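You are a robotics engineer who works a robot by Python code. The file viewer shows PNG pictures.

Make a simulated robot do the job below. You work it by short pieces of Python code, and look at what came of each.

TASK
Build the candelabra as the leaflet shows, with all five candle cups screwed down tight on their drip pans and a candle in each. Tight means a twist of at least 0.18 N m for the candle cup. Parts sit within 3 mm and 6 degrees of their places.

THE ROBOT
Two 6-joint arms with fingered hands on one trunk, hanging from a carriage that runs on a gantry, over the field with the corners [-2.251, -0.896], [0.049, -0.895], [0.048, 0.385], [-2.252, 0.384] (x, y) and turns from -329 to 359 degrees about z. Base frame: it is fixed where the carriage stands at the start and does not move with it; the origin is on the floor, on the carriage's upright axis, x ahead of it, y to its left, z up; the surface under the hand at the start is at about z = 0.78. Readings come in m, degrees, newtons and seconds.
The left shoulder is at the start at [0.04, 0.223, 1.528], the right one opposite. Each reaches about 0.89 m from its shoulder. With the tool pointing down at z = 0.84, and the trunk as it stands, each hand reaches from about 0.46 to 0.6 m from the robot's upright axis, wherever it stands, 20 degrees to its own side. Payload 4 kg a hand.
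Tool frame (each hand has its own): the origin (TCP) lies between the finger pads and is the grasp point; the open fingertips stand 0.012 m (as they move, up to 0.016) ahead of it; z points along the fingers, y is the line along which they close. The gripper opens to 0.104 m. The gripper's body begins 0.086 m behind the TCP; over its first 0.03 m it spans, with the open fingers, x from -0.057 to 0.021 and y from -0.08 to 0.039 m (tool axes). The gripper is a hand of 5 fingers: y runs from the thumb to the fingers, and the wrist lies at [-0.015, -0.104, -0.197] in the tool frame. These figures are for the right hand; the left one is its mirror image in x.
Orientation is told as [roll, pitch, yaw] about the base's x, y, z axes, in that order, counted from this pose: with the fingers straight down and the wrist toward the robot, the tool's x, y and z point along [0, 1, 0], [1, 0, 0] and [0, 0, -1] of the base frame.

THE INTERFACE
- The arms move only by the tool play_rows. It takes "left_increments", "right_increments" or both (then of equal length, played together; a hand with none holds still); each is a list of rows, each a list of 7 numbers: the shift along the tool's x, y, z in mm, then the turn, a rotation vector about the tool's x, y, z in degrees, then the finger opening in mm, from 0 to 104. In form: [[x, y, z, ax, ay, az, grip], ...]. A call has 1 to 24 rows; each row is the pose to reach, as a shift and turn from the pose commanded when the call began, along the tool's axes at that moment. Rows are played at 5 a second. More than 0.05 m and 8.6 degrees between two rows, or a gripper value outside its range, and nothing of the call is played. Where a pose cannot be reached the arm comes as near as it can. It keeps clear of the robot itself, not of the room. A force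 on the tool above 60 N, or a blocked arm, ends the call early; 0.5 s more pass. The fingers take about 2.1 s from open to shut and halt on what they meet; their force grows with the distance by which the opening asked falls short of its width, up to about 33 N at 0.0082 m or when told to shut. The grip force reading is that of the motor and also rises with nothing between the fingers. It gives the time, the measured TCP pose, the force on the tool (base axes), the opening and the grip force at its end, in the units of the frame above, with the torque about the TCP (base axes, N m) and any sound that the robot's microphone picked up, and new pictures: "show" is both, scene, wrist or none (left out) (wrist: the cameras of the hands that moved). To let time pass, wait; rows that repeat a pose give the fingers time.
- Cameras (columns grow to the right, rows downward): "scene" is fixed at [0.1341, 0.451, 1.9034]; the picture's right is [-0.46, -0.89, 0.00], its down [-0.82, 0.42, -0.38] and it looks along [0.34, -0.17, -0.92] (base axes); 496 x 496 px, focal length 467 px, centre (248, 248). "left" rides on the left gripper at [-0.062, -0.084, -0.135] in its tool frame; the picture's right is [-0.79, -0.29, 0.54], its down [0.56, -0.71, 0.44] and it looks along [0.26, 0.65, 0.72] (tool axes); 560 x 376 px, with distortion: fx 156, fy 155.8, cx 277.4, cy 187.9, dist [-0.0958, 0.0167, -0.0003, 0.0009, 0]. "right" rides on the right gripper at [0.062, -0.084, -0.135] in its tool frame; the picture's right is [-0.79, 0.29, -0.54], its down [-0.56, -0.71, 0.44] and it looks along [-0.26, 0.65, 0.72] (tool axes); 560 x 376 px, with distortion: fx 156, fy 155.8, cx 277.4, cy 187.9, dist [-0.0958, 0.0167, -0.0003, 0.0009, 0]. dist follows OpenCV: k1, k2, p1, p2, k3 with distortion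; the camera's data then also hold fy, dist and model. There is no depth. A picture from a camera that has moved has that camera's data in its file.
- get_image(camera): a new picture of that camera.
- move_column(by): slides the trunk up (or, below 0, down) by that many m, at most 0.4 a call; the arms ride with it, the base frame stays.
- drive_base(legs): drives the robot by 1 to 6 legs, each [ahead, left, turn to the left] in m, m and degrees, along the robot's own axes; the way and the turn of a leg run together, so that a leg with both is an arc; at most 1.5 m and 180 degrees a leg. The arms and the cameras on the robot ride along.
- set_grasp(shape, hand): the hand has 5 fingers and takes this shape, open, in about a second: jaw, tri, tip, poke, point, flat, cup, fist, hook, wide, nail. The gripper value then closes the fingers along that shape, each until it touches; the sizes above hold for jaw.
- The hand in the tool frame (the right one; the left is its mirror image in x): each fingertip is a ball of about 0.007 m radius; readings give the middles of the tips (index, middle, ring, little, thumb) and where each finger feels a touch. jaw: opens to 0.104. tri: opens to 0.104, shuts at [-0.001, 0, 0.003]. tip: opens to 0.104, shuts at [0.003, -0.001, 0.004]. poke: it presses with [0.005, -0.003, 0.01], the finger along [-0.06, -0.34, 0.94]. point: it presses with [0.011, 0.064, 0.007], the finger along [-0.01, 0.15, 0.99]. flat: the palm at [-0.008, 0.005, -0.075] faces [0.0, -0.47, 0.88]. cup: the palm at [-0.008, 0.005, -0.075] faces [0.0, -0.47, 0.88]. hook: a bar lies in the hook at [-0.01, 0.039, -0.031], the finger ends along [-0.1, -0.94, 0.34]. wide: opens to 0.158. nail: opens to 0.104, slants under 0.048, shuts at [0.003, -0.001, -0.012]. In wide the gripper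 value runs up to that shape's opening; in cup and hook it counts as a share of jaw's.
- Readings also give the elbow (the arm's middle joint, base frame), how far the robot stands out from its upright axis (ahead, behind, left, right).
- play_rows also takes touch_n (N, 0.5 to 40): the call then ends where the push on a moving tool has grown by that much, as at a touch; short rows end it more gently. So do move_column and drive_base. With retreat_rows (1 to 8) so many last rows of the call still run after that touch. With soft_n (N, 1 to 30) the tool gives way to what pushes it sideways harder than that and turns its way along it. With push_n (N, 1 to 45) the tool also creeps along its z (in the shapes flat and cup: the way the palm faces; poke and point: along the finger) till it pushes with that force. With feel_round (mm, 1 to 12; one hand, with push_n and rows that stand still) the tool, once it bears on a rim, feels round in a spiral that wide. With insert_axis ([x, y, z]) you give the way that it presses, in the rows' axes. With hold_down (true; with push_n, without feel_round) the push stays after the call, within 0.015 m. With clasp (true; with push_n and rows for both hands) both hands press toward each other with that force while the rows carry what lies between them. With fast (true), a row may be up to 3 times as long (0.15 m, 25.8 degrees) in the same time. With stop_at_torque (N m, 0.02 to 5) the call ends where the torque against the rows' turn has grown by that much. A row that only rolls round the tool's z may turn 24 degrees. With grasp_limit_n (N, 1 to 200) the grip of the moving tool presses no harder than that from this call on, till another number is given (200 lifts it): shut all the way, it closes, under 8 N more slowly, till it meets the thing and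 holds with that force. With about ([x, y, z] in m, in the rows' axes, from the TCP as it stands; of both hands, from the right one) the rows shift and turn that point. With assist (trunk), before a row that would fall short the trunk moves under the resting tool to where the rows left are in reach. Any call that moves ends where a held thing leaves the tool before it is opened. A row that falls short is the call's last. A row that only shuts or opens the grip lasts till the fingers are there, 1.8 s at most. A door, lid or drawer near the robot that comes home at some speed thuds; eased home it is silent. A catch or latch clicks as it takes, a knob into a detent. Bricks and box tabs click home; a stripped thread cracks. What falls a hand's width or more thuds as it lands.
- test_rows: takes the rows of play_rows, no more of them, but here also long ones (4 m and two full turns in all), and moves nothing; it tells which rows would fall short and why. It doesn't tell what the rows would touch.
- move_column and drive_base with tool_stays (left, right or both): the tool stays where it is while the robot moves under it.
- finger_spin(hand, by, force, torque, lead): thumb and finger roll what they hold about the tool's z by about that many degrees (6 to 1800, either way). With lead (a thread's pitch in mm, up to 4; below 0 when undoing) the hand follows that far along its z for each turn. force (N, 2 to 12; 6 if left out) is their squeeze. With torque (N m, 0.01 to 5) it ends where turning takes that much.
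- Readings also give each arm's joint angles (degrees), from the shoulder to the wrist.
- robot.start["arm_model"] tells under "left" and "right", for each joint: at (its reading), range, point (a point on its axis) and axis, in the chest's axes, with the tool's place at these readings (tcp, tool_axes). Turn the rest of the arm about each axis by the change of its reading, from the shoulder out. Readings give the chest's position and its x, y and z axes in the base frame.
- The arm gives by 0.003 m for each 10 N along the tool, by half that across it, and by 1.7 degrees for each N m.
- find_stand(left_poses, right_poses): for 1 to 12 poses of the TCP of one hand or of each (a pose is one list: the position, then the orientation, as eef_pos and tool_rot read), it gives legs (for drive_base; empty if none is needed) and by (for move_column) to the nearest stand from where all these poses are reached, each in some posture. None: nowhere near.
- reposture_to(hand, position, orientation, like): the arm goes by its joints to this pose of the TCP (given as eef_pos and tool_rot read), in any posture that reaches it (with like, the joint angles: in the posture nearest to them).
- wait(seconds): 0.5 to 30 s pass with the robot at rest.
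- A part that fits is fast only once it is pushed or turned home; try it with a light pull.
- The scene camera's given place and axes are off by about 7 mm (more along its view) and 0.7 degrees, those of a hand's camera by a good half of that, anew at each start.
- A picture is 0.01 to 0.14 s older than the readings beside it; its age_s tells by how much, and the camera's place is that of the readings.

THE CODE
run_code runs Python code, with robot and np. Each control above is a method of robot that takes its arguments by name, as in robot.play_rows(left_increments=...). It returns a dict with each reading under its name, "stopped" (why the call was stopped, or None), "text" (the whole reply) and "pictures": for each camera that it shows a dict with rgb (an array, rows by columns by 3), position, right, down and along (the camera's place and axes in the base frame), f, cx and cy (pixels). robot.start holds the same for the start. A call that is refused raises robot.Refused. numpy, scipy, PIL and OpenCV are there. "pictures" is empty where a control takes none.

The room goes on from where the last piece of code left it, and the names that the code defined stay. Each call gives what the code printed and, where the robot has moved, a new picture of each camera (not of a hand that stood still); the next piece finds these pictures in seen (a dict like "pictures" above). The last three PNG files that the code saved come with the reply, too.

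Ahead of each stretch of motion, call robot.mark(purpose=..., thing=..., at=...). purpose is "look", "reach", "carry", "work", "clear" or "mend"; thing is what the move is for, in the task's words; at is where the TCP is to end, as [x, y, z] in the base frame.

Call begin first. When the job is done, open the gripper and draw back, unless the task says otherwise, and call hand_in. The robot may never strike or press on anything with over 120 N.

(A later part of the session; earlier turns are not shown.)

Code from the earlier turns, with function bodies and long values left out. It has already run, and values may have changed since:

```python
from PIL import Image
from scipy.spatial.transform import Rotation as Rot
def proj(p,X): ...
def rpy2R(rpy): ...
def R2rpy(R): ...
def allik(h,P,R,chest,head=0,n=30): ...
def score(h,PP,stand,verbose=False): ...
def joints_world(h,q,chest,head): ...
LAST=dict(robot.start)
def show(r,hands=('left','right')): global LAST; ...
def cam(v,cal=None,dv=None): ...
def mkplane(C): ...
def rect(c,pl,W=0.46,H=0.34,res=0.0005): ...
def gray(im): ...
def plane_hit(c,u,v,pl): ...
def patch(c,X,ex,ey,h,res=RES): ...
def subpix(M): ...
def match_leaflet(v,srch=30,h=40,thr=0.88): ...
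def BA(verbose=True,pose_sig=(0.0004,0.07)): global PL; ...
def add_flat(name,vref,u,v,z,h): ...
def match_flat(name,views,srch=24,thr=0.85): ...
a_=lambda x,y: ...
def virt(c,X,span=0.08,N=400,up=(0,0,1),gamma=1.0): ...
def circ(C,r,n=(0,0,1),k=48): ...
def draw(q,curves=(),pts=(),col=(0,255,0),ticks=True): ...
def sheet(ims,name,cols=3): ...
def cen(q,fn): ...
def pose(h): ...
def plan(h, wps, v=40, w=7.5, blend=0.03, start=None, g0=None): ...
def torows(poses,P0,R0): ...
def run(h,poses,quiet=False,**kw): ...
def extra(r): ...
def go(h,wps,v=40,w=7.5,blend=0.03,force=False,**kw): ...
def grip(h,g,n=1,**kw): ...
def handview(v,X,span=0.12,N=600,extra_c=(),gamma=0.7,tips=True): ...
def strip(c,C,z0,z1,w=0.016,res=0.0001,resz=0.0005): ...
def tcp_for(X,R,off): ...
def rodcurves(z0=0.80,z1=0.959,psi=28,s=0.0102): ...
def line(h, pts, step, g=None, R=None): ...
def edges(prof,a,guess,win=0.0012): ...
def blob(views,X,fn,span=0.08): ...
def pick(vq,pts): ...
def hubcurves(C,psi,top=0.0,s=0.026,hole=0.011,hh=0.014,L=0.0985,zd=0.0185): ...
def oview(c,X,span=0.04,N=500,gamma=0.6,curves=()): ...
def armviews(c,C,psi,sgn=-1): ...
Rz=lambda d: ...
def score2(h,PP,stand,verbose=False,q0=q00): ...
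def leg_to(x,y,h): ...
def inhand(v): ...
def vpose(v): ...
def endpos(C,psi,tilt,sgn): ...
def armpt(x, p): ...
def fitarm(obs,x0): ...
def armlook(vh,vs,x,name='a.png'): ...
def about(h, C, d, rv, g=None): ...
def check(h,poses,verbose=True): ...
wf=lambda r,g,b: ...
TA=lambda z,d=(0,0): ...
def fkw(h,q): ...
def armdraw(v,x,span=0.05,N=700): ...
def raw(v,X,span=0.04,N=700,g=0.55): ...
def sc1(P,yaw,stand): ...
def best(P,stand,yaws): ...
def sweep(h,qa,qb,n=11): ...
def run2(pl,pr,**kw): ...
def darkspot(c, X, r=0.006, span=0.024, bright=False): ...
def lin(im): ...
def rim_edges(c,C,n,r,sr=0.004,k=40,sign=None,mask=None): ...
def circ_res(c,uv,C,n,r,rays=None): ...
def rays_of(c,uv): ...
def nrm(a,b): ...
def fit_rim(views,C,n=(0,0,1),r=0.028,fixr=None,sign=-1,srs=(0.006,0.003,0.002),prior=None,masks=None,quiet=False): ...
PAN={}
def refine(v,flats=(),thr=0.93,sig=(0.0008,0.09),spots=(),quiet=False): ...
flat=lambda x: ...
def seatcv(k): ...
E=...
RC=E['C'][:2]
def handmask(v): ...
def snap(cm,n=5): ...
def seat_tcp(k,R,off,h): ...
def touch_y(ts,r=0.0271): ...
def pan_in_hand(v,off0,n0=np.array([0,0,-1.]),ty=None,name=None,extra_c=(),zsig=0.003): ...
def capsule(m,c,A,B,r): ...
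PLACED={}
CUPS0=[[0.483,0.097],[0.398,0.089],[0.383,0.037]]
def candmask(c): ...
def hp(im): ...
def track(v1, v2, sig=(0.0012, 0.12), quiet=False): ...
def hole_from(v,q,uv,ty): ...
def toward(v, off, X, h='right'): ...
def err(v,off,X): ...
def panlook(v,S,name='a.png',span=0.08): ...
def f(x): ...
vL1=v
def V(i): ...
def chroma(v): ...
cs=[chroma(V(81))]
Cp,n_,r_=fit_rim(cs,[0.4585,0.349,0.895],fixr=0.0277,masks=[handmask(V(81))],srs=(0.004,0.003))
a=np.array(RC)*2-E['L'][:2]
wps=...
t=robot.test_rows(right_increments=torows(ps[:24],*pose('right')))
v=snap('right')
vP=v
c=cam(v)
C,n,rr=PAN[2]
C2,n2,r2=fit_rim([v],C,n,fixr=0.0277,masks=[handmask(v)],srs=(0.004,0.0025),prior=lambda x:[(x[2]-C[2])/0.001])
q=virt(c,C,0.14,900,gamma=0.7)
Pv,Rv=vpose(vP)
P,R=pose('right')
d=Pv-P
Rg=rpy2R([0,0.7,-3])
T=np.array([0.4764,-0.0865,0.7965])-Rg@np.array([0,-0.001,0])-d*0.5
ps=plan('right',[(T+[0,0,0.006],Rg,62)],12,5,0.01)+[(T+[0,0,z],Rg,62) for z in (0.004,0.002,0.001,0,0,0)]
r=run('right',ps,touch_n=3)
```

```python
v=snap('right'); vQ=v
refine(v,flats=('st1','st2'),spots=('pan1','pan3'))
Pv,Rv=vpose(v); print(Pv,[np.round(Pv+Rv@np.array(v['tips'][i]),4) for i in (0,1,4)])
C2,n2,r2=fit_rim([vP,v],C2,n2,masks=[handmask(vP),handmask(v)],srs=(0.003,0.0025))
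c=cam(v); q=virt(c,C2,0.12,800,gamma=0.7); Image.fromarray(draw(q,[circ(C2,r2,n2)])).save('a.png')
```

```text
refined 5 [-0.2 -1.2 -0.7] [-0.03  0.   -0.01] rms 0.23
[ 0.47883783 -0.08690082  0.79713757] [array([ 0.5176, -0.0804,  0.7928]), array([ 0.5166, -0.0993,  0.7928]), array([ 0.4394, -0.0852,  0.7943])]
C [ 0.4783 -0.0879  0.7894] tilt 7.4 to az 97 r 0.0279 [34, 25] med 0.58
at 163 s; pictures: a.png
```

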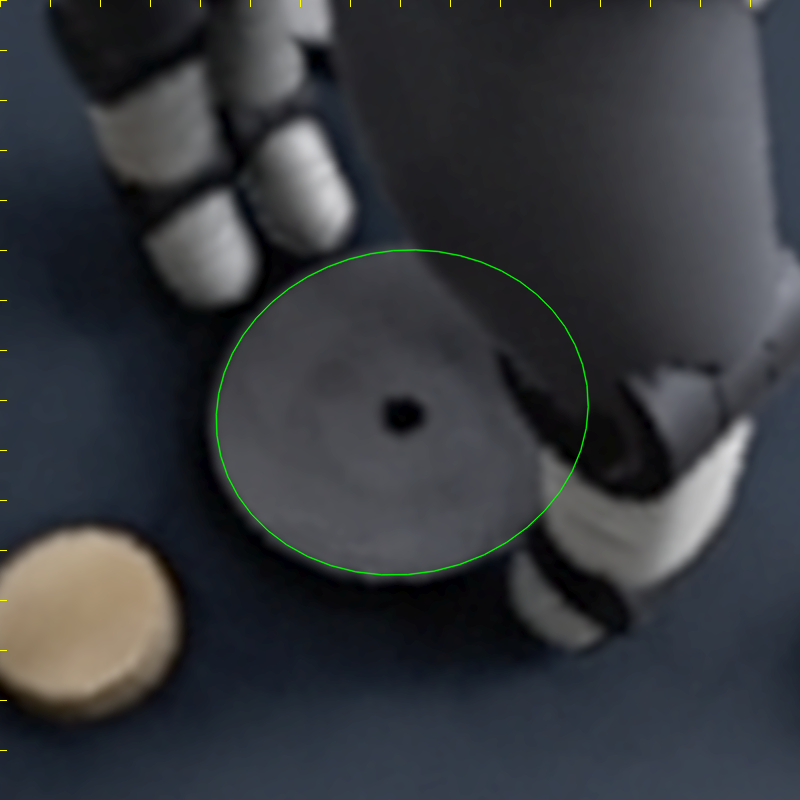

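```python
Pv,Rv=vpose(vQ); tip=Pv+Rv@np.array([0,0.036,0.004]); P,R=pose('right'); tip=tip+(P-Pv)
ax=R[:,0]
for s in (1,-1):
    p=about('right',tip,[-0.001,0.0003,-0.0002],ax*s*1.2); 
    zt=(p[0]+p[1]@np.array([0,-0.035,0.003]))[2]-(P+R@np.array([0,-0.035,0.003]))[2]
    if zt<0: pp=p
print(R2rpy(pp[1]),pp[0])
r=run('right',[(pp[0],pp[1],61),(pp[0],pp[1],60)]+[(pp[0],pp[1],0)]*4,grasp_limit_n=5)
print(r['right_fingertips'],r.get('right_touch'))
v=snap('right'); c=cam(v); q=virt(c,C2,0.12,800,gamma=0.7); Image.fromarray(q['rgb']).save('a.png')
```

```text
[ 0.  -0.8 -3.3] [ 0.477919   -0.08539533  0.79684574]
t 164.7 stopped None base [0.0122, 0.3715, 20.2] chest [0.0124, 0.3703, 1.4313]
  right [0.4765, -0.0875, 0.7962] [0.0, -0.6, -3.3] F [0.5, 0.2, -0.3] M [0.01, 0.03, -0.01] gap 0.0492 gf 4.9 q [-25.9, 38.0, 0.0, 75.5, 18.9, -17.6, 33.3]
   > left_mean force: [-0.01, -0.16, 0.09]
   > right_mean force: [-0.03, 0.03, 0.21]
   > right_touch: [[0.0053, 0.0272, 0.0038], [-0.0089, 0.0265, 0.004], -, -, [-0.0018, -0.0266, 0.0023]]
   > right joints allow a turn about the tool's z of: [160.0, 0.0]
[[0.0081, 0.0317, 0.0036], [-0.0103, 0.0317, 0.0037], [-0.0257, -0.0067, -0.0627], [-0.0423, -0.01, -0.0676], [0.0002, -0.0314, 0.0026]] [[0.0053, 0.0272, 0.0038], [-0.0089, 0.0265, 0.004], None, None, [-0.0018, -0.0266, 0.0023]]
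at 165 s; pictures: scene, right, a.png
```

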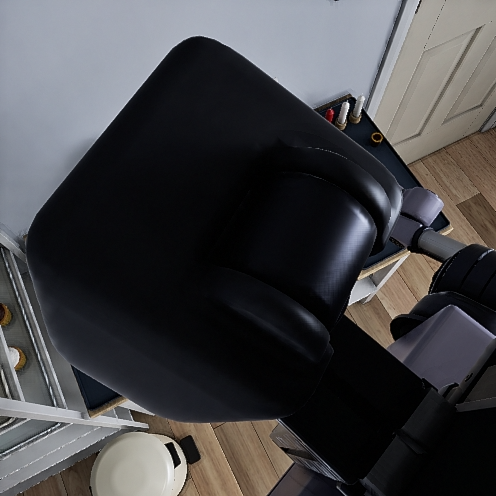

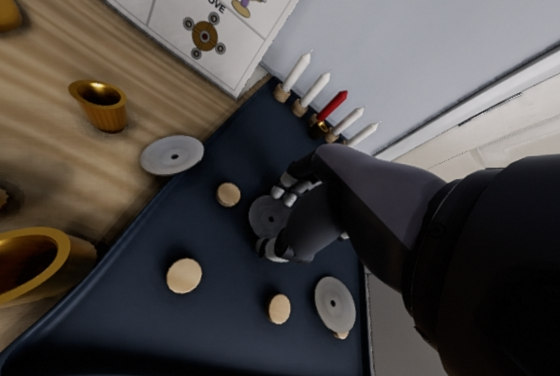

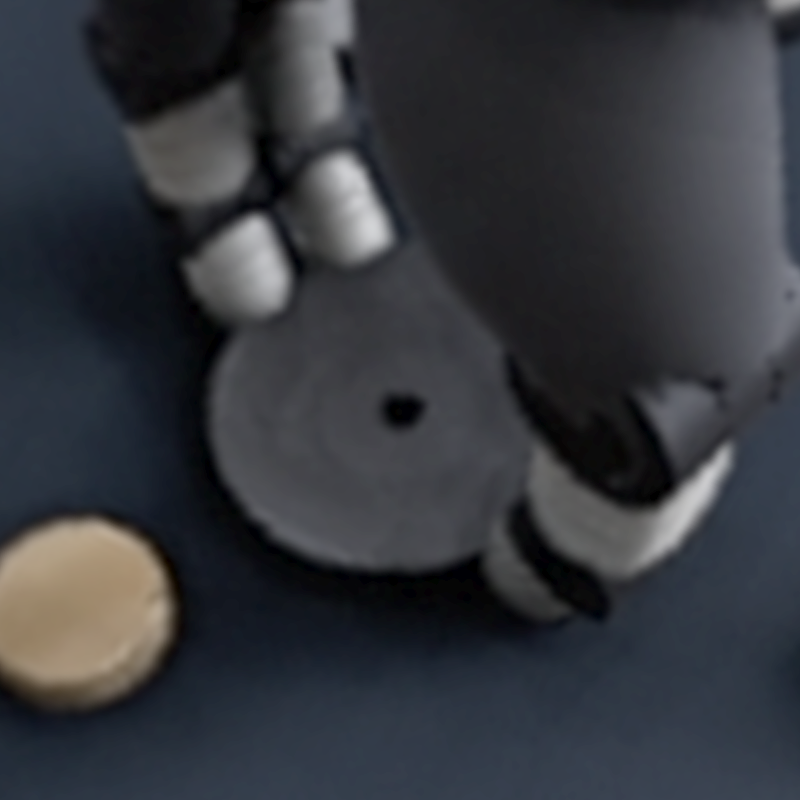

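```python
robot.mark(purpose='carry',thing='second drip pan',at=[0.519,0.162,0.90])
P,R=pose('right')
r=run('right',[(P+[0,0,z],R,0) for z in (0.001,0.003,0.006,0.010,0.015,0.018)])
print(r['right_fingertips'],r.get('right_touch'))
v=snap('right'); vH=v
offH,nH=pan_in_hand(v,np.array([-0.001,0.0,0.003]),name='a.png')
```

```text
t 166.2 stopped None base [0.0122, 0.3715, 20.2] chest [0.0124, 0.3702, 1.4313]
  right [0.4779, -0.0887, 0.8151] [0.0, -0.6, -3.3] F [-0.4, -0.3, -1.2] M [-0.01, 0.02, -0.02] gap 0.0492 gf 5.2 q [-29.0, 40.6, 0.0, 79.4, 16.6, -18.7, 38.8]
   > right_touch: [[0.0057, 0.0267, 0.003], [-0.0089, 0.0269, 0.0038], -, -, [-0.0017, -0.0277, 0.003]]
   > right joints allow a turn about the tool's z of: [170.0, 0.0]
[[0.0081, 0.0317, 0.0036], [-0.0103, 0.0317, 0.0037], [-0.0274, -0.005, -0.0637], [-0.0419, -0.0081, -0.069], [0.0002, -0.0314, 0.0026]] [[0.0057, 0.0267, 0.003], [-0.0089, 0.0269, 0.0038], None, None, [-0.0017, -0.0277, 0.003]]
pan [ 0.4779 -0.0877  0.8132] in tool [ 1.  -0.1  1.9] touch y 0.1 normal [-0.015  0.133  0.991] hole contrast 40 23
at 166 s; pictures: scene, right, a.png
```

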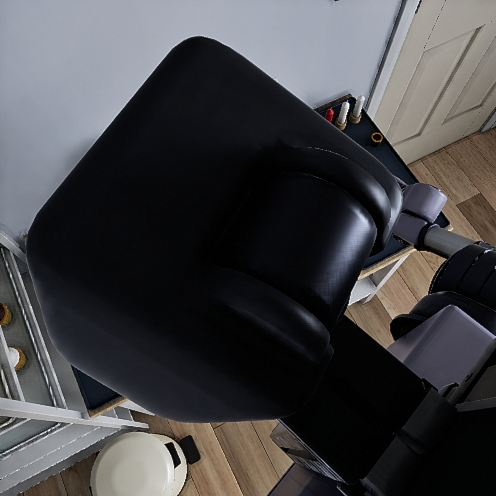

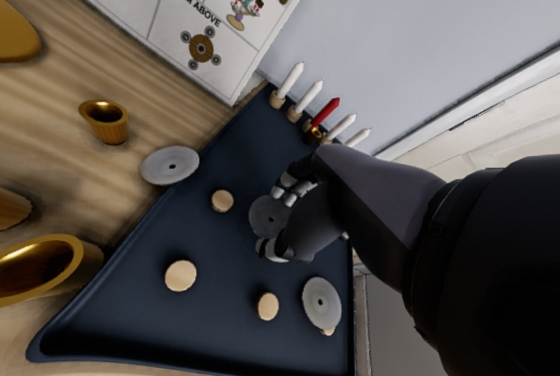

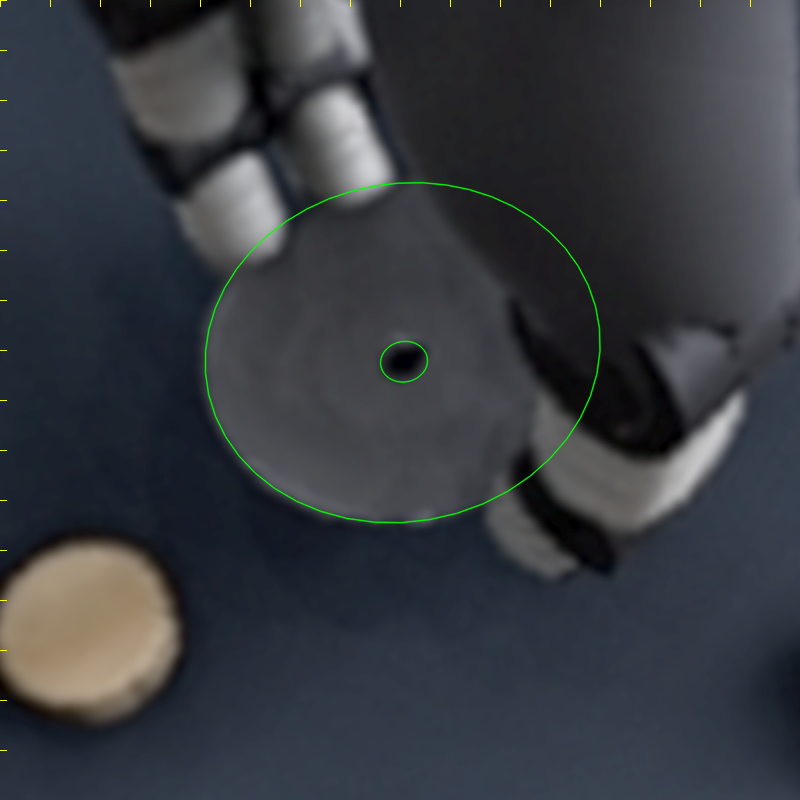

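```python
def level_R(yaw,nT):
    # hand orientation at this yaw with the tool-frame normal nT upright
    R0=rpy2R([0,0,yaw]); n=R0@nT; ax=np.cross(n,[0,0,1.]); s=np.linalg.norm(ax)
    return Rot.from_rotvec(ax/s*np.arcsin(s)).as_matrix()@R0 if s>1e-9 else R0
print(offH,nH)
q=np.array(LAST['right_joint angles']); ch=np.array(LAST['chest position']); hd=LAST['robot x, y, heading'][2]
for yaw in (10,20,30,40,50,60):
    R=level_R(yaw,nH); T=seat_tcp('R',R,offH,0.05)
    ps=plan('right',[([0.485,-0.07,0.86],None,0),([0.51,0.06,0.935],level_R(yaw*0.7,nH),0),(T,R,0),(T-[0,0,0.04],R,0)],30,6,0.03)
    print(yaw,end=' '); check('right',ps)
```

```text
[ 0.00099533 -0.0001252   0.00192325] [ 0.13216243 -0.0124308  -0.99115012]
10 check n=13 margin 30 maxdq 7 min|q6| 19 q2 23..50 rack 0.65 err 0.0000 [-16.  23.   0. 107.  17. -53.  21.]
20 check n=13 margin 30 maxdq 6 min|q6| 19 q2 27..52 rack 0.66 err 0.0000 [-16.  27.   0. 107.  28. -52.  10.]
30 check n=13 margin 29 maxdq 7 min|q6| 19 q2 30..55 rack 0.67 err 0.0000 [-15.  30.   0. 106.  38. -53.  -3.]
40 check n=14 margin 29 maxdq 8 min|q6| 19 q2 33..57 rack 0.68 err 0.0000 [-13.  33.   0. 104.  48. -55. -15.]
50 check n=15 margin 29 maxdq 9 min|q6| 19 q2 34..59 rack 0.68 err 0.0000 [-10.  34.   0. 101.  57. -59. -27.]
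60 check n=16 margin 29 maxdq 9 min|q6| 19 q2 35..60 rack 0.68 err 0.0000 [ -6.  35.   0.  98.  63. -65. -39.]
at 166 s; pictures: none, as the robot has not moved
```

```python
R=level_R(20,nH); T=seat_tcp('R',R,offH,0.05)
ps=plan('right',[([0.483,-0.075,0.86],None,0),([0.51,0.06,0.935],level_R(14,nH),0),(T,R,0)],30,6,0.03); ps+=[ps[-1]]
check('right',ps); r=run('right',ps)
print(r.get('right_touch'))
v=snap('right'); vR=v; refine(v)
c=cam(v); print(vpose(v)[0],T)
offH2,nH2=pan_in_hand(v,offH,nH,name='a.png',extra_c=seatcv('R'))
q=virt(c,E['R']+[0,0,0.005],0.06,600,gamma=0.8); Image.fromarray(draw(q,seatcv('R'))).save('b.png')
```

```text
check n=13 margin 29 maxdq 6 min|q6| 19 q2 31..52 rack 0.66 err 0.0000 [-17.  31.   0. 114.  28. -56.  15.]
t 169.2 stopped None base [0.0122, 0.3715, 20.2] chest [0.0125, 0.3703, 1.4313]
  right [0.5205, 0.1639, 0.9379] [7.3, 0.8, 20.0] F [0.7, 0.3, 0.0] M [-0.02, -0.01, 0.0] gap 0.0489 gf 4.8 q [-15.6, 28.9, 0.0, 113.1, 27.2, -58.0, 13.3]
   > right_touch: [[0.0064, 0.0268, 0.0034], [-0.0086, 0.0258, 0.004], -, -, [-0.002, -0.0274, 0.0034]]
   > right joints allow a turn about the tool's z of: [120.0, -110.0]
[[0.0064, 0.0268, 0.0034], [-0.0086, 0.0258, 0.004], None, None, [-0.002, -0.0274, 0.0034]]
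refined 21 [ 0.8 -0.3 -1.2] [-0.05  0.03  0.01] rms 0.07
[0.52131443 0.1636056  0.9367372 ] [0.51935236 0.16064265 0.93897313]
pan [0.5208 0.1644 0.9341] in tool [ 0.6 -0.2  2.7] touch y -0.0 normal [-0.01   0.007  1.   ] hole contrast 101 25
at 169 s; pictures: scene, right, a.png, b.png
```

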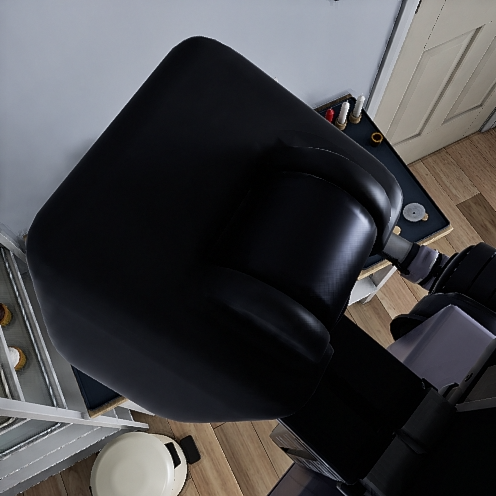

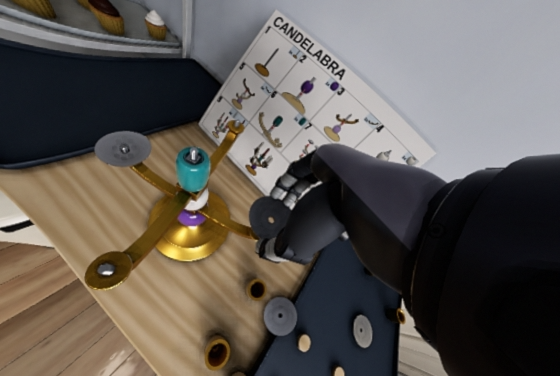

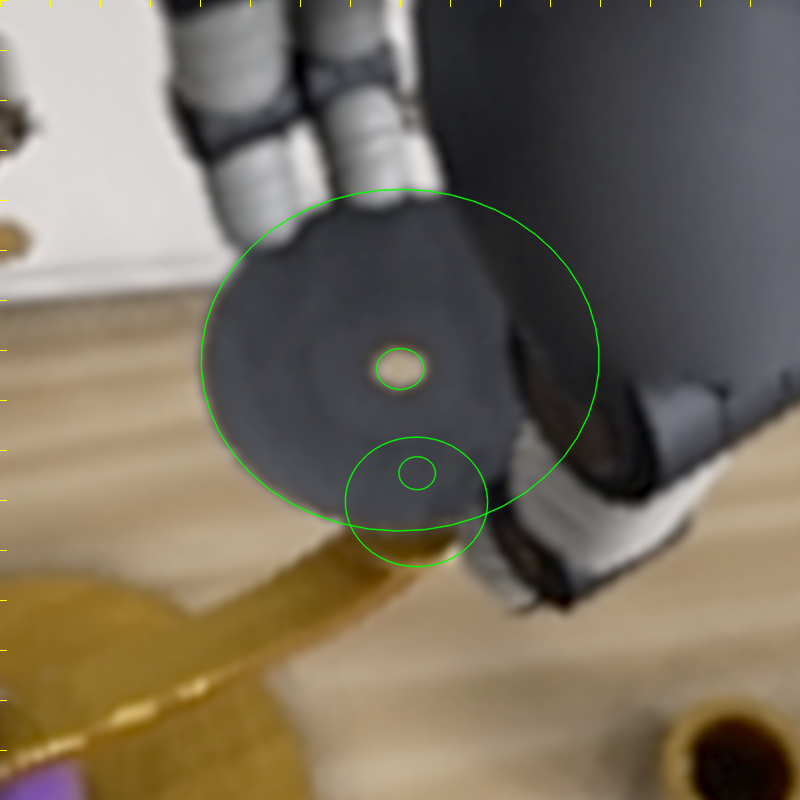

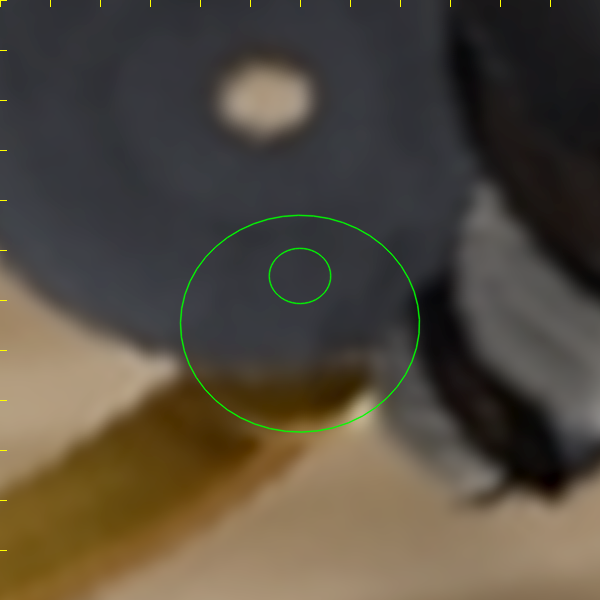

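```python
c=cam(vR); ims=[]
for k in 'LFNC':
    q=virt(c,E[k]+[0,0,0.005],0.07,400,gamma=0.8); ims.append(draw(q,seatcv(k)+([circ(E['L']+[0,0,0.0075],0.0277)] if k=='L' else [])))
for vv in (vP,vL1):
    cc=cam(vv); print(proj(cc,E['R']))
    q=virt(cc,E['R']+[0,0,0.005],0.07,400,gamma=0.8); ims.append(draw(q,seatcv('R')))
sheet(ims,'a.png',3)
Cp,n_,r_=fit_rim([chroma(vR),chroma(vL1)],E['L']+[0,0,0.008],masks=[handmask(vR),handmask(vL1)],srs=(0.004,0.003),sign=None)
```

```text
[[ 26.01893085 -76.01397832]]
[[290.26005227 400.36121639]]
C [0.4588 0.3504 0.8948] tilt 1.3 to az -46 r 0.0282 [35, 34] med 0.56
at 169 s; pictures: a.png
```

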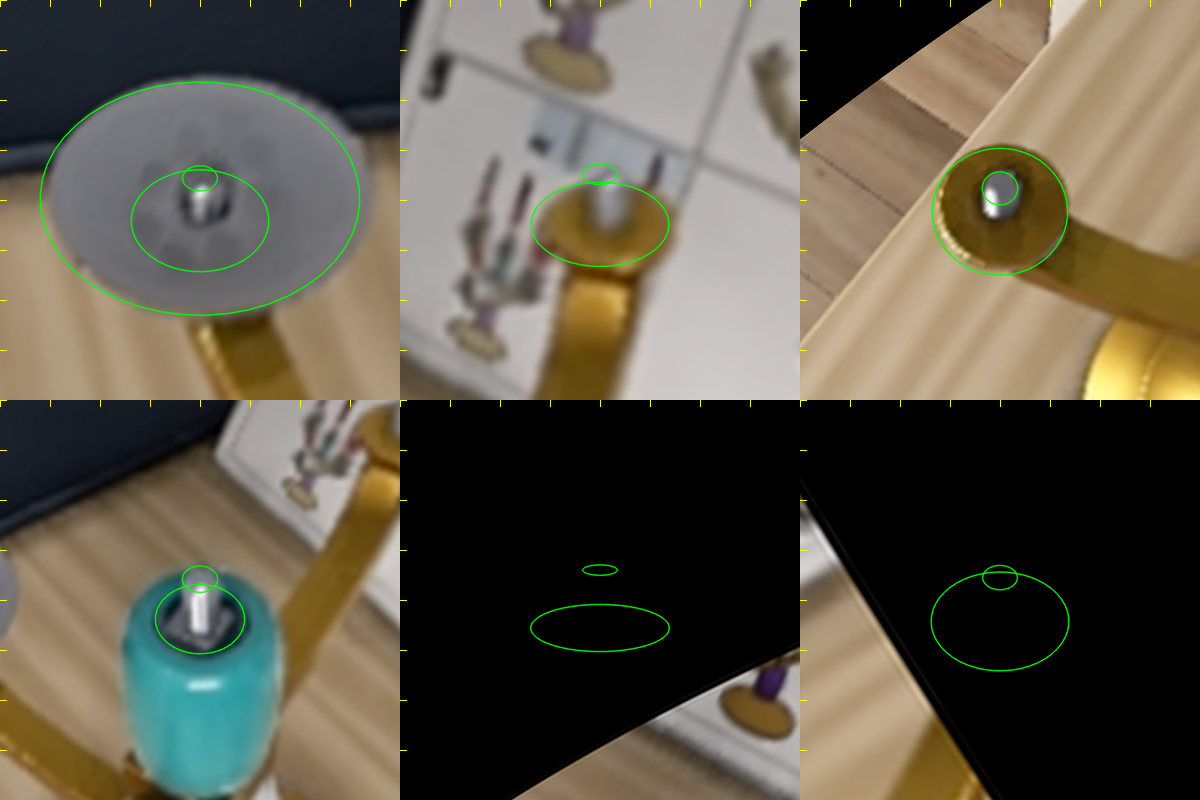

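```python
E['L'][:2]=[0.4577,0.3494]; E['R'][:2]=[0.519,0.1624]
def hole_tool(v,off,n):
    # tool-frame point of the hole's middle, on the camera ray through the seen opening, at the depth that off gives
    c=cam(v); P,R=vpose(v); H=P+R@(off-0.0065*n)
    Hx,con=darkspot(c,H,r=0.0065); Hb,conb=darkspot(c,H,r=0.0065,bright=True)
    if conb>con: Hx=Hb
    return R.T@(Hx-P), R.T@(c['position']-P)
offH=np.array([0.0003,0.0002,0.0033]); nH=nH2
oH,oC=hole_tool(vR,offH,nH); uT=(oH-oC)/np.linalg.norm(oH-oC); print(oH*1e3,uT)
def above(k,R,h):
    # place for the hole's middle: on the camera ray to the stud's top, h above it
    u=R@uT; S=E[k]+[0,0,0.0105]; return S-u*(h/-u[2])
Pv,Rv=vpose(vR); X=above('R',Rv,0.0042); T=toward(vR,oH,X); print(X,T)
P,R=pose('right')
ps=plan('right',[(T,R,0)],10,5,0.01); ps+=[ps[-1]]*2
r=run('right',ps,touch_n=4)
v=snap('right'); vR2=v; track(vR,v); err(v,oH,X)
def holelook(v,k,name='a.png',span=0.03):
    c=cam(v); P,R=vpose(v); H=P+R@oH; S=E[k]+[0,0,0.0105]
    q=virt(c,H,span,600,gamma=0.7); q2=virt(c,H,0.11,600,gamma=0.7)
    sheet([draw(q,[circ(H,0.0037,R@nH)],[S]),draw(q2,[circ(P+R@offH,0.0277,R@nH)])],name,2); return q
q=holelook(v,'R')
```

```text
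[-0.74743703  0.55038236  9.71408219] [-0.33565589  0.47159201  0.81543614]
[0.51650411 0.16268819 0.9019    ] [0.51547357 0.16238584 0.91280047]
t 171.1 stopped None base [0.0122, 0.3715, 20.2] chest [0.0124, 0.3703, 1.4313]
  right [0.5147, 0.1588, 0.9123] [7.4, 1.0, 19.9] F [-0.3, -0.1, 0.5] M [0.0, -0.01, 0.0] gap 0.0489 gf 5.1 q [-16.4, 27.1, 0.0, 109.6, 26.8, -54.5, 10.8]
   > left_mean force: [0.34, 0.05, -0.74]
   > right_mean force: [0.04, -0.22, -0.39]
   > right_touch: [[0.0064, 0.0265, 0.0043], [-0.0084, 0.0262, 0.0044], -, -, [-0.0021, -0.0267, 0.0034]]
   > right joints allow a turn about the tool's z of: [120.0, -120.0]
track 11501 15037 [ 0.4  1.  -1. ] [-0.05 -0.22  0.08] +- [0.07 0.05 0.07] cost/n 0.302
error mm [-1.17 -2.28 -0.36]
at 171 s; pictures: scene, right, a.png
```

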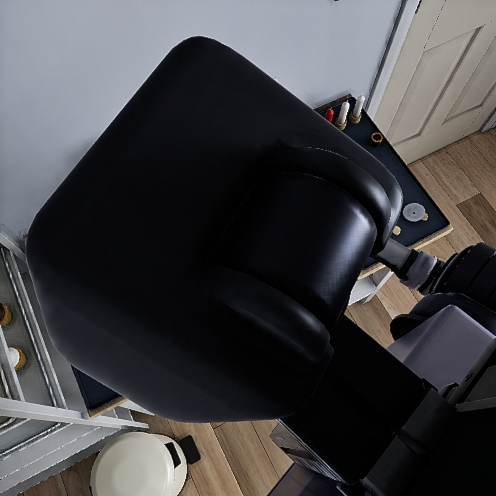

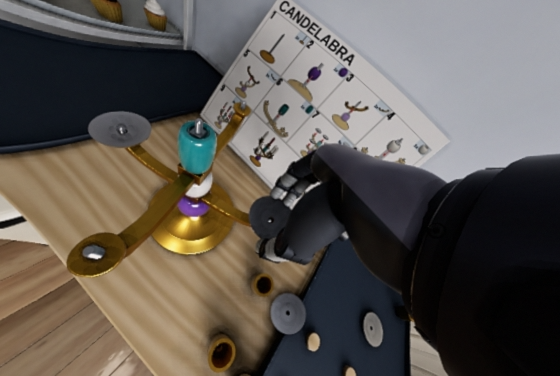

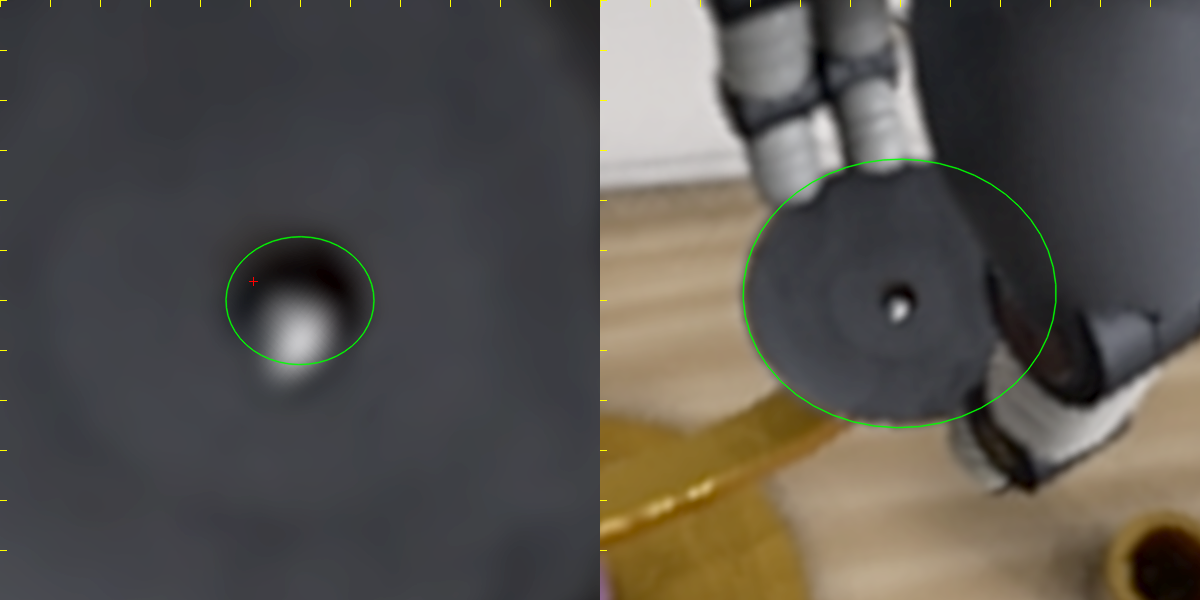

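```python
ims=[]
S0_=np.array([0.4548,0.3484,0.8982])
for i in (75,76,77):
    c=cam(V(i)); q=virt(c,S0_,0.03,400,gamma=0.7); ims.append(draw(q,[circ(S0_,0.003),circ(S0_-[0,0,0.0105],0.003)],[S0_]))
for vv,k in ((vR2,'L'),(vR2,'C'),(vR2,'N'),(vR2,'R'),(vR,'R'),(vL1,'C')):
    S=E[k]+[0,0,0.0105]; c=cam(vv); q=virt(c,S,0.03 if vv is not vR else 0.06,400,gamma=0.7); ims.append(draw(q,[circ(S,0.003),circ(S-[0,0,0.0105],0.003)],[S]))
sheet(ims,'a.png',3)
c=cam(vR2); u=proj(c,vpose(vR2)[0]+vpose(vR2)[1]@oH)[0]; print(u)
Image.fromarray((255*(vR2['rgb'][int(u[1])-8:int(u[1])+9,int(u[0])-8:int(u[0])+9]/255.)**0.6).astype(np.uint8)).resize((680,680),Image.NEAREST).save('b.png')
```

```text
[270.68097112 219.67930236]
at 171 s; pictures: a.png, b.png
```

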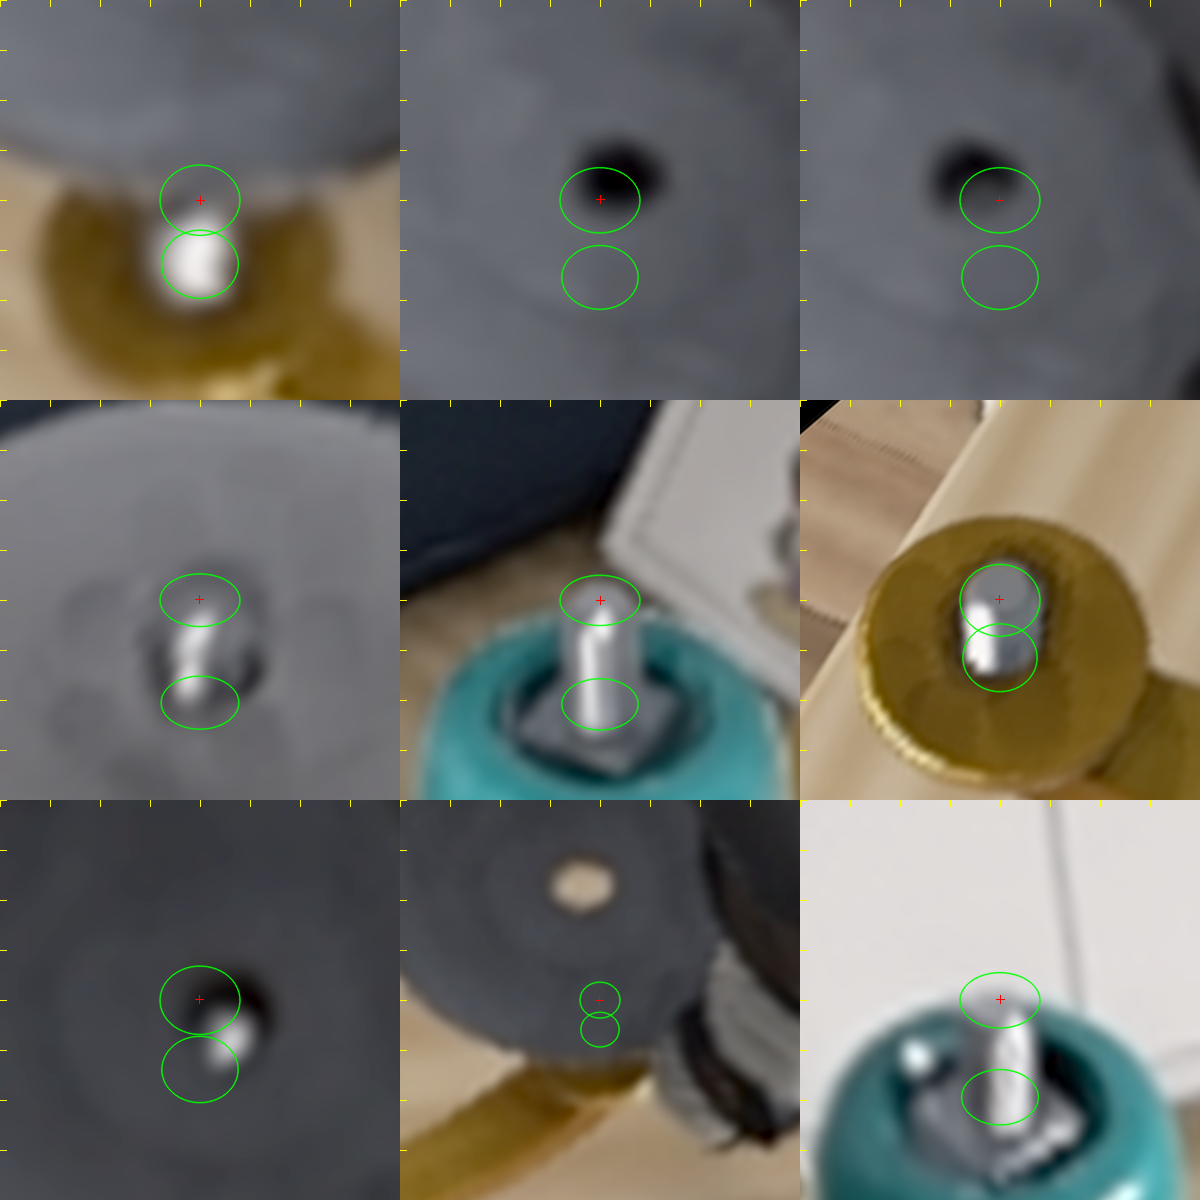

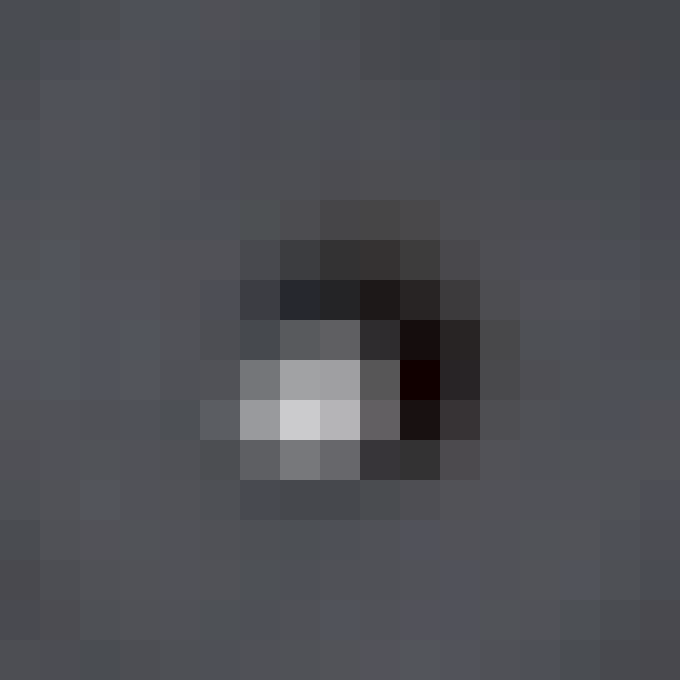

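```python
E['R'][:2]=[0.5187,0.1615]
Pv,Rv=vpose(vR2); X=above('R',Rv,0.0022); T=toward(vR2,oH,X); P,R=pose('right'); print((T-P)*1e3)
r=run('right',[(P+(T-P)*k,R,0) for k in (0.5,1,1,1)],touch_n=4)
v=snap('right'); vR3=v; track(vR,v); err(v,oH,X)
q=holelook(v,'R')
```

```text
[ 2.06119499  1.23867417 -1.6376168 ]
t 172.2 stopped None base [0.0122, 0.3715, 20.2] chest [0.0124, 0.3703, 1.4313]
  right [0.5173, 0.1623, 0.9099] [7.4, 1.0, 19.9] F [-0.2, 0.0, 0.5] M [-0.04, 0.02, 0.01] gap 0.0488 gf 5.3 q [-15.7, 26.5, 0.0, 108.9, 26.7, -54.5, 10.2]
   > left_mean force: [-0.41, 0.03, -0.3]
   > right_mean force: [0.11, -0.31, -0.26]
   > right_touch: [[0.0059, 0.0267, 0.004], [-0.0086, 0.0263, 0.0044], -, -, [-0.002, -0.0264, 0.0032]]
   > right joints allow a turn about the tool's z of: [120.0, -120.0]
track 11480 14525 [ 0.1 -0.9 -1.2] [-0.03 -0.21  0.08] +- [0.07 0.05 0.07] cost/n 0.294
error mm [ 0.19  0.33 -0.9 ]
at 172 s; pictures: scene, a.png
```

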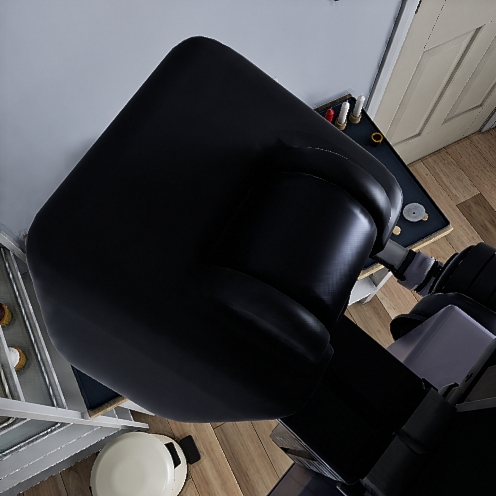

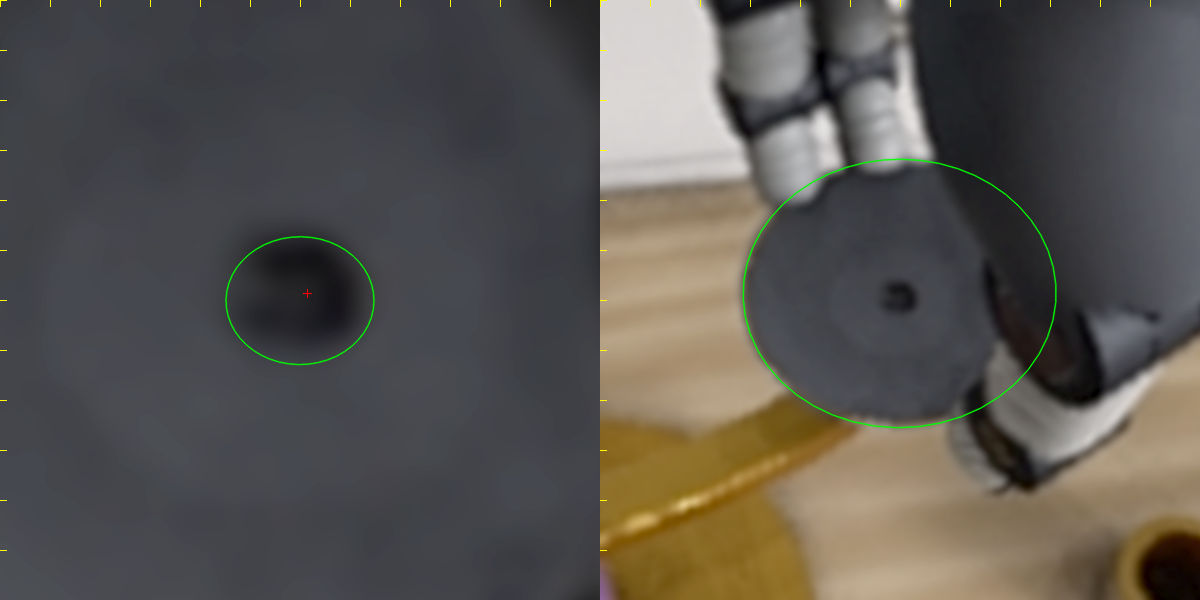

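```python
E['R'][:2]=[0.5186,0.1622]
Pv,Rv=vpose(vR3); S=E['R']+[0,0,0.0105]; T=toward(vR3,oH,S); P,R=pose('right'); print((T-P)*1e3)
ps=[(P+(T-P)*[1,1,0.3],R,0),(T,R,0)]+[(T-[0,0,z],R,0) for z in (0.001,0.002,0.003,0.004,0.004,0.004)]
r=run('right',ps,touch_n=3)
v=snap('right'); vR4=v; track(vR,v); err(v,oH,S)
q=holelook(v,'R')
```

```text
[ 1.01745244  0.21572877 -1.30435696]
t 174.0 stopped None base [0.0122, 0.3715, 20.2] chest [0.0125, 0.3703, 1.4313]
  right [0.5174, 0.1624, 0.9055] [7.4, 1.0, 19.9] F [0.1, -0.7, -0.5] M [-0.01, 0.01, 0.01] gap 0.0476 gf 5.1 q [-15.4, 26.0, 0.0, 107.9, 26.7, -54.1, 9.5]
   > left_mean force: [0.29, 0.04, -0.26]
   > right_mean force: [0.22, 0.1, -0.12]
   > right_touch: [[0.0053, 0.0277, 0.0049], [-0.0097, 0.0262, 0.0039], -, -, [-0.0012, -0.0274, 0.0036]]
   > right joints allow a turn about the tool's z of: [130.0, -120.0]
track 11380 13845 [ 1.1 -0.8 -1.3] [-0.01 -0.19  0.08] +- [0.07 0.06 0.08] cost/n 0.302
error mm [ 0.08  0.04 -3.23]
at 174 s; pictures: scene, right, a.png
```

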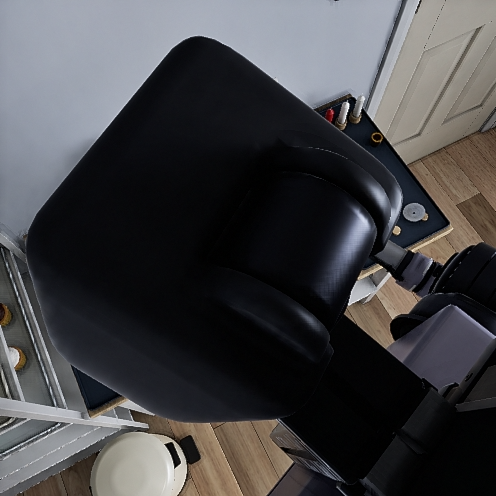

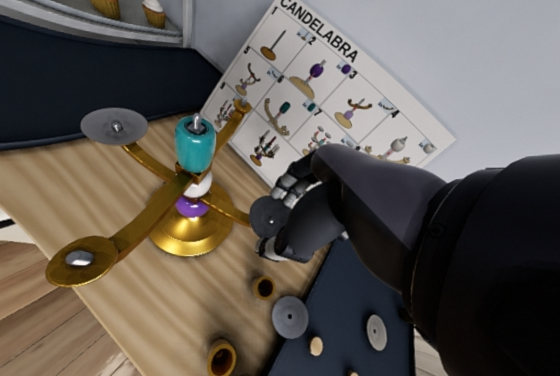

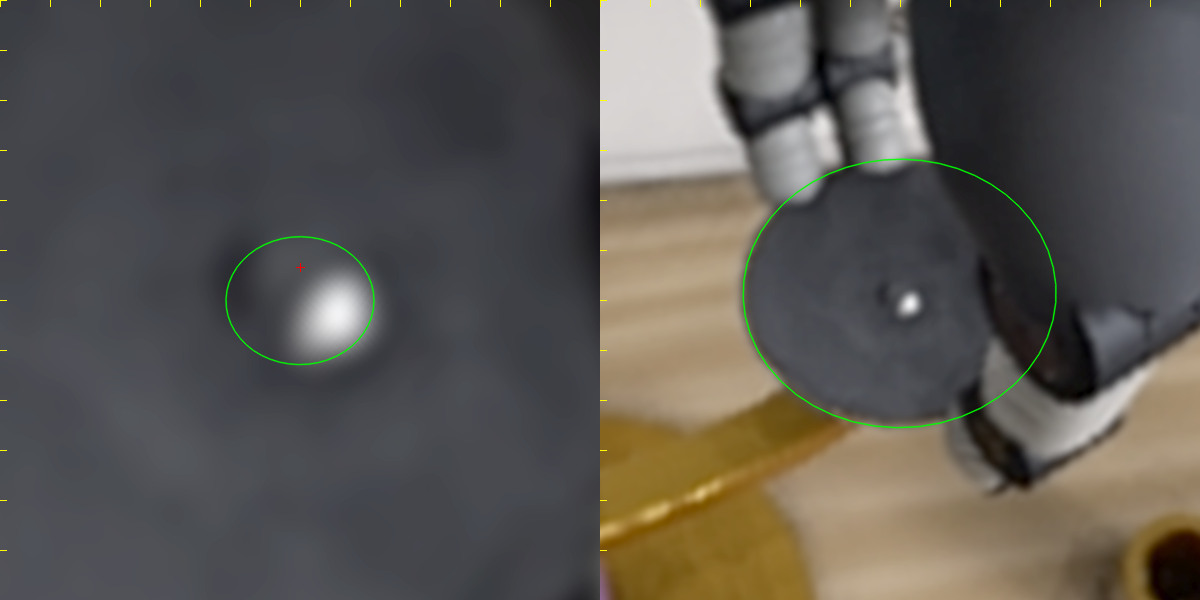

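```python
P,R=pose('right')
r=run('right',[(P-[0,0,z],R,0) for z in (0.0015,0.003,0.0045,0.0052)],touch_n=3)
robot.mark(purpose='clear',thing='second drip pan',at=[0.517,0.16,0.95])
P,R=pose('right')
ps=[(P,R,52),(P,R,57),(P,R,62),(P+[0,0,0.003],R,64),(P+[0,0,0.010],R,64),(P+[0,0,0.022],R,64),(P+[0,0,0.035],R,64),(P+[0,0,0.04],R,64)]
r=run('right',ps,grasp_limit_n=30)
PLACED['R']=0.008
v=snap('right'); vR5=v; refine(v)
c=cam(v); q=virt(c,E['R']+[0,0,0.008],0.1,700,gamma=0.7); Image.fromarray(draw(q,[circ(E['R']+[0,0,0.0075],0.028),circ(E['R']+[0,0,0.0105],0.003)])).save('a.png')
```

```text
t 175.2 stopped None base [0.0122, 0.3715, 20.2] chest [0.0125, 0.3703, 1.4313]
  right [0.5166, 0.1621, 0.9003] [7.4, 0.9, 19.9] F [-0.3, 0.7, 0.1] M [0.02, -0.01, 0.01] gap 0.0476 gf 4.8 q [-15.4, 25.6, 0.0, 107.2, 26.6, -53.4, 8.9]
   > right_touch: [[0.0067, 0.0263, 0.0042], [-0.0086, 0.0261, 0.0042], -, -, [-0.001, -0.0267, 0.003]]
   > right joints allow a turn about the tool's z of: [130.0, -120.0]
t 177.8 stopped None base [0.0122, 0.3715, 20.2] chest [0.0125, 0.3703, 1.4313]
  right [0.5158, 0.1618, 0.9401] [7.4, 1.0, 19.9] F [-0.8, 0.4, 0.5] M [0.0, 0.01, 0.03] gap 0.0656 gf 0.1 q [-16.8, 29.9, 0.0, 114.1, 27.3, -57.6, 14.4]
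   > right joints allow a turn about the tool's z of: [110.0, -110.0]
refined 21 [ 1.  -0.6 -0.4] [-0.06 -0.04  0.03] rms 0.08
at 178 s; pictures: scene, right, a.png
```

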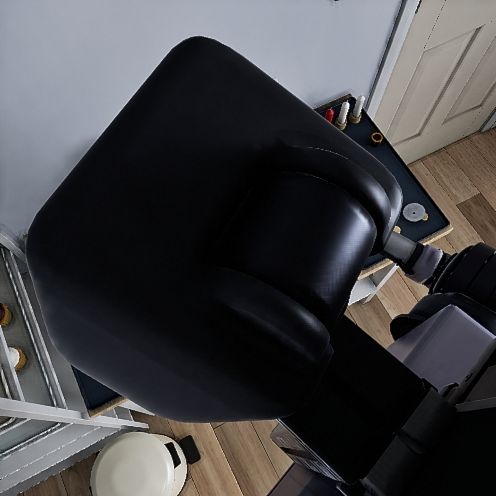

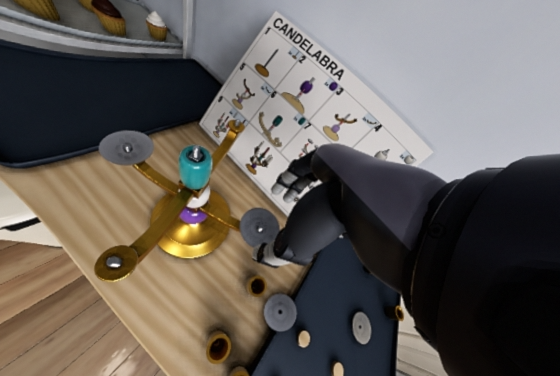

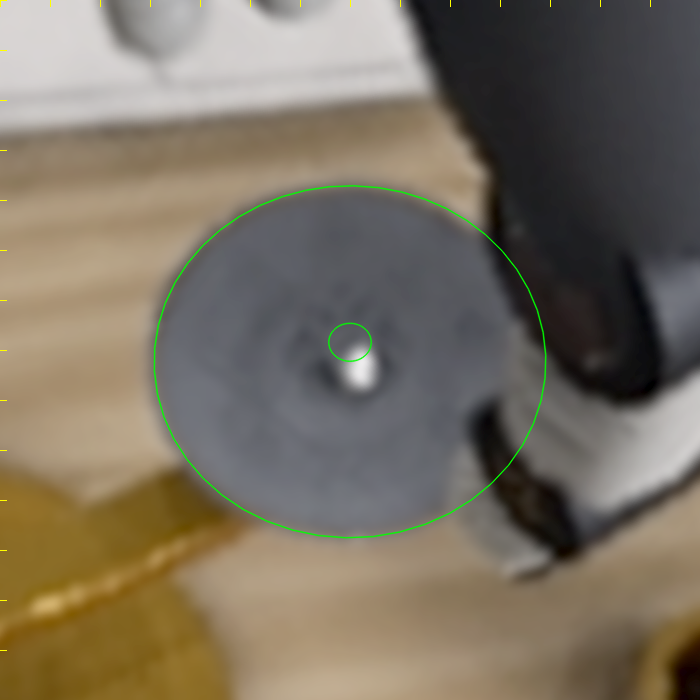

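```python
C,n,rr=PAN[1]
vs=[vP,vQ,vR,vR5,vR3]
C1,n1,r1=fit_rim([chroma(x) for x in vs],C,n,srs=(0.004,0.003),sign=None,masks=[handmask(x) for x in vs])
C1b,n1b,r1b=fit_rim(vs,C,n,srs=(0.004,0.003),sign=None,masks=[handmask(x) for x in vs])
ims=[]
for x in (vP,vQ,vR5):
    q=virt(cam(x),C,0.11,450,gamma=0.7); ims.append(draw(q,[circ(C1b,r1b,n1b)]))
sheet(ims,'a.png',3)
ims=[]
for p in CUPS0:
    for x in (vP,vQ,vR5,vR3):
        X=np.array([*p,0.80]); q=virt(cam(x),X,0.08,330,gamma=0.6); ims.append(draw(q,[circ(np.array([*p,0.813]),0.015),circ(np.array([*p,0.781]),0.011)]))
sheet(ims,'b.png',4)
```

```text
C [0.4805 0.0232 0.8023] tilt 31.8 to az 91 r 0.0277 [40, 39, 6, 4, 6] med 0.51
C [0.4846 0.0262 0.7949] tilt 33.0 to az 91 r 0.0281 [39, 40, 18, 16, 17] med 0.87
at 178 s; pictures: a.png, b.png
```

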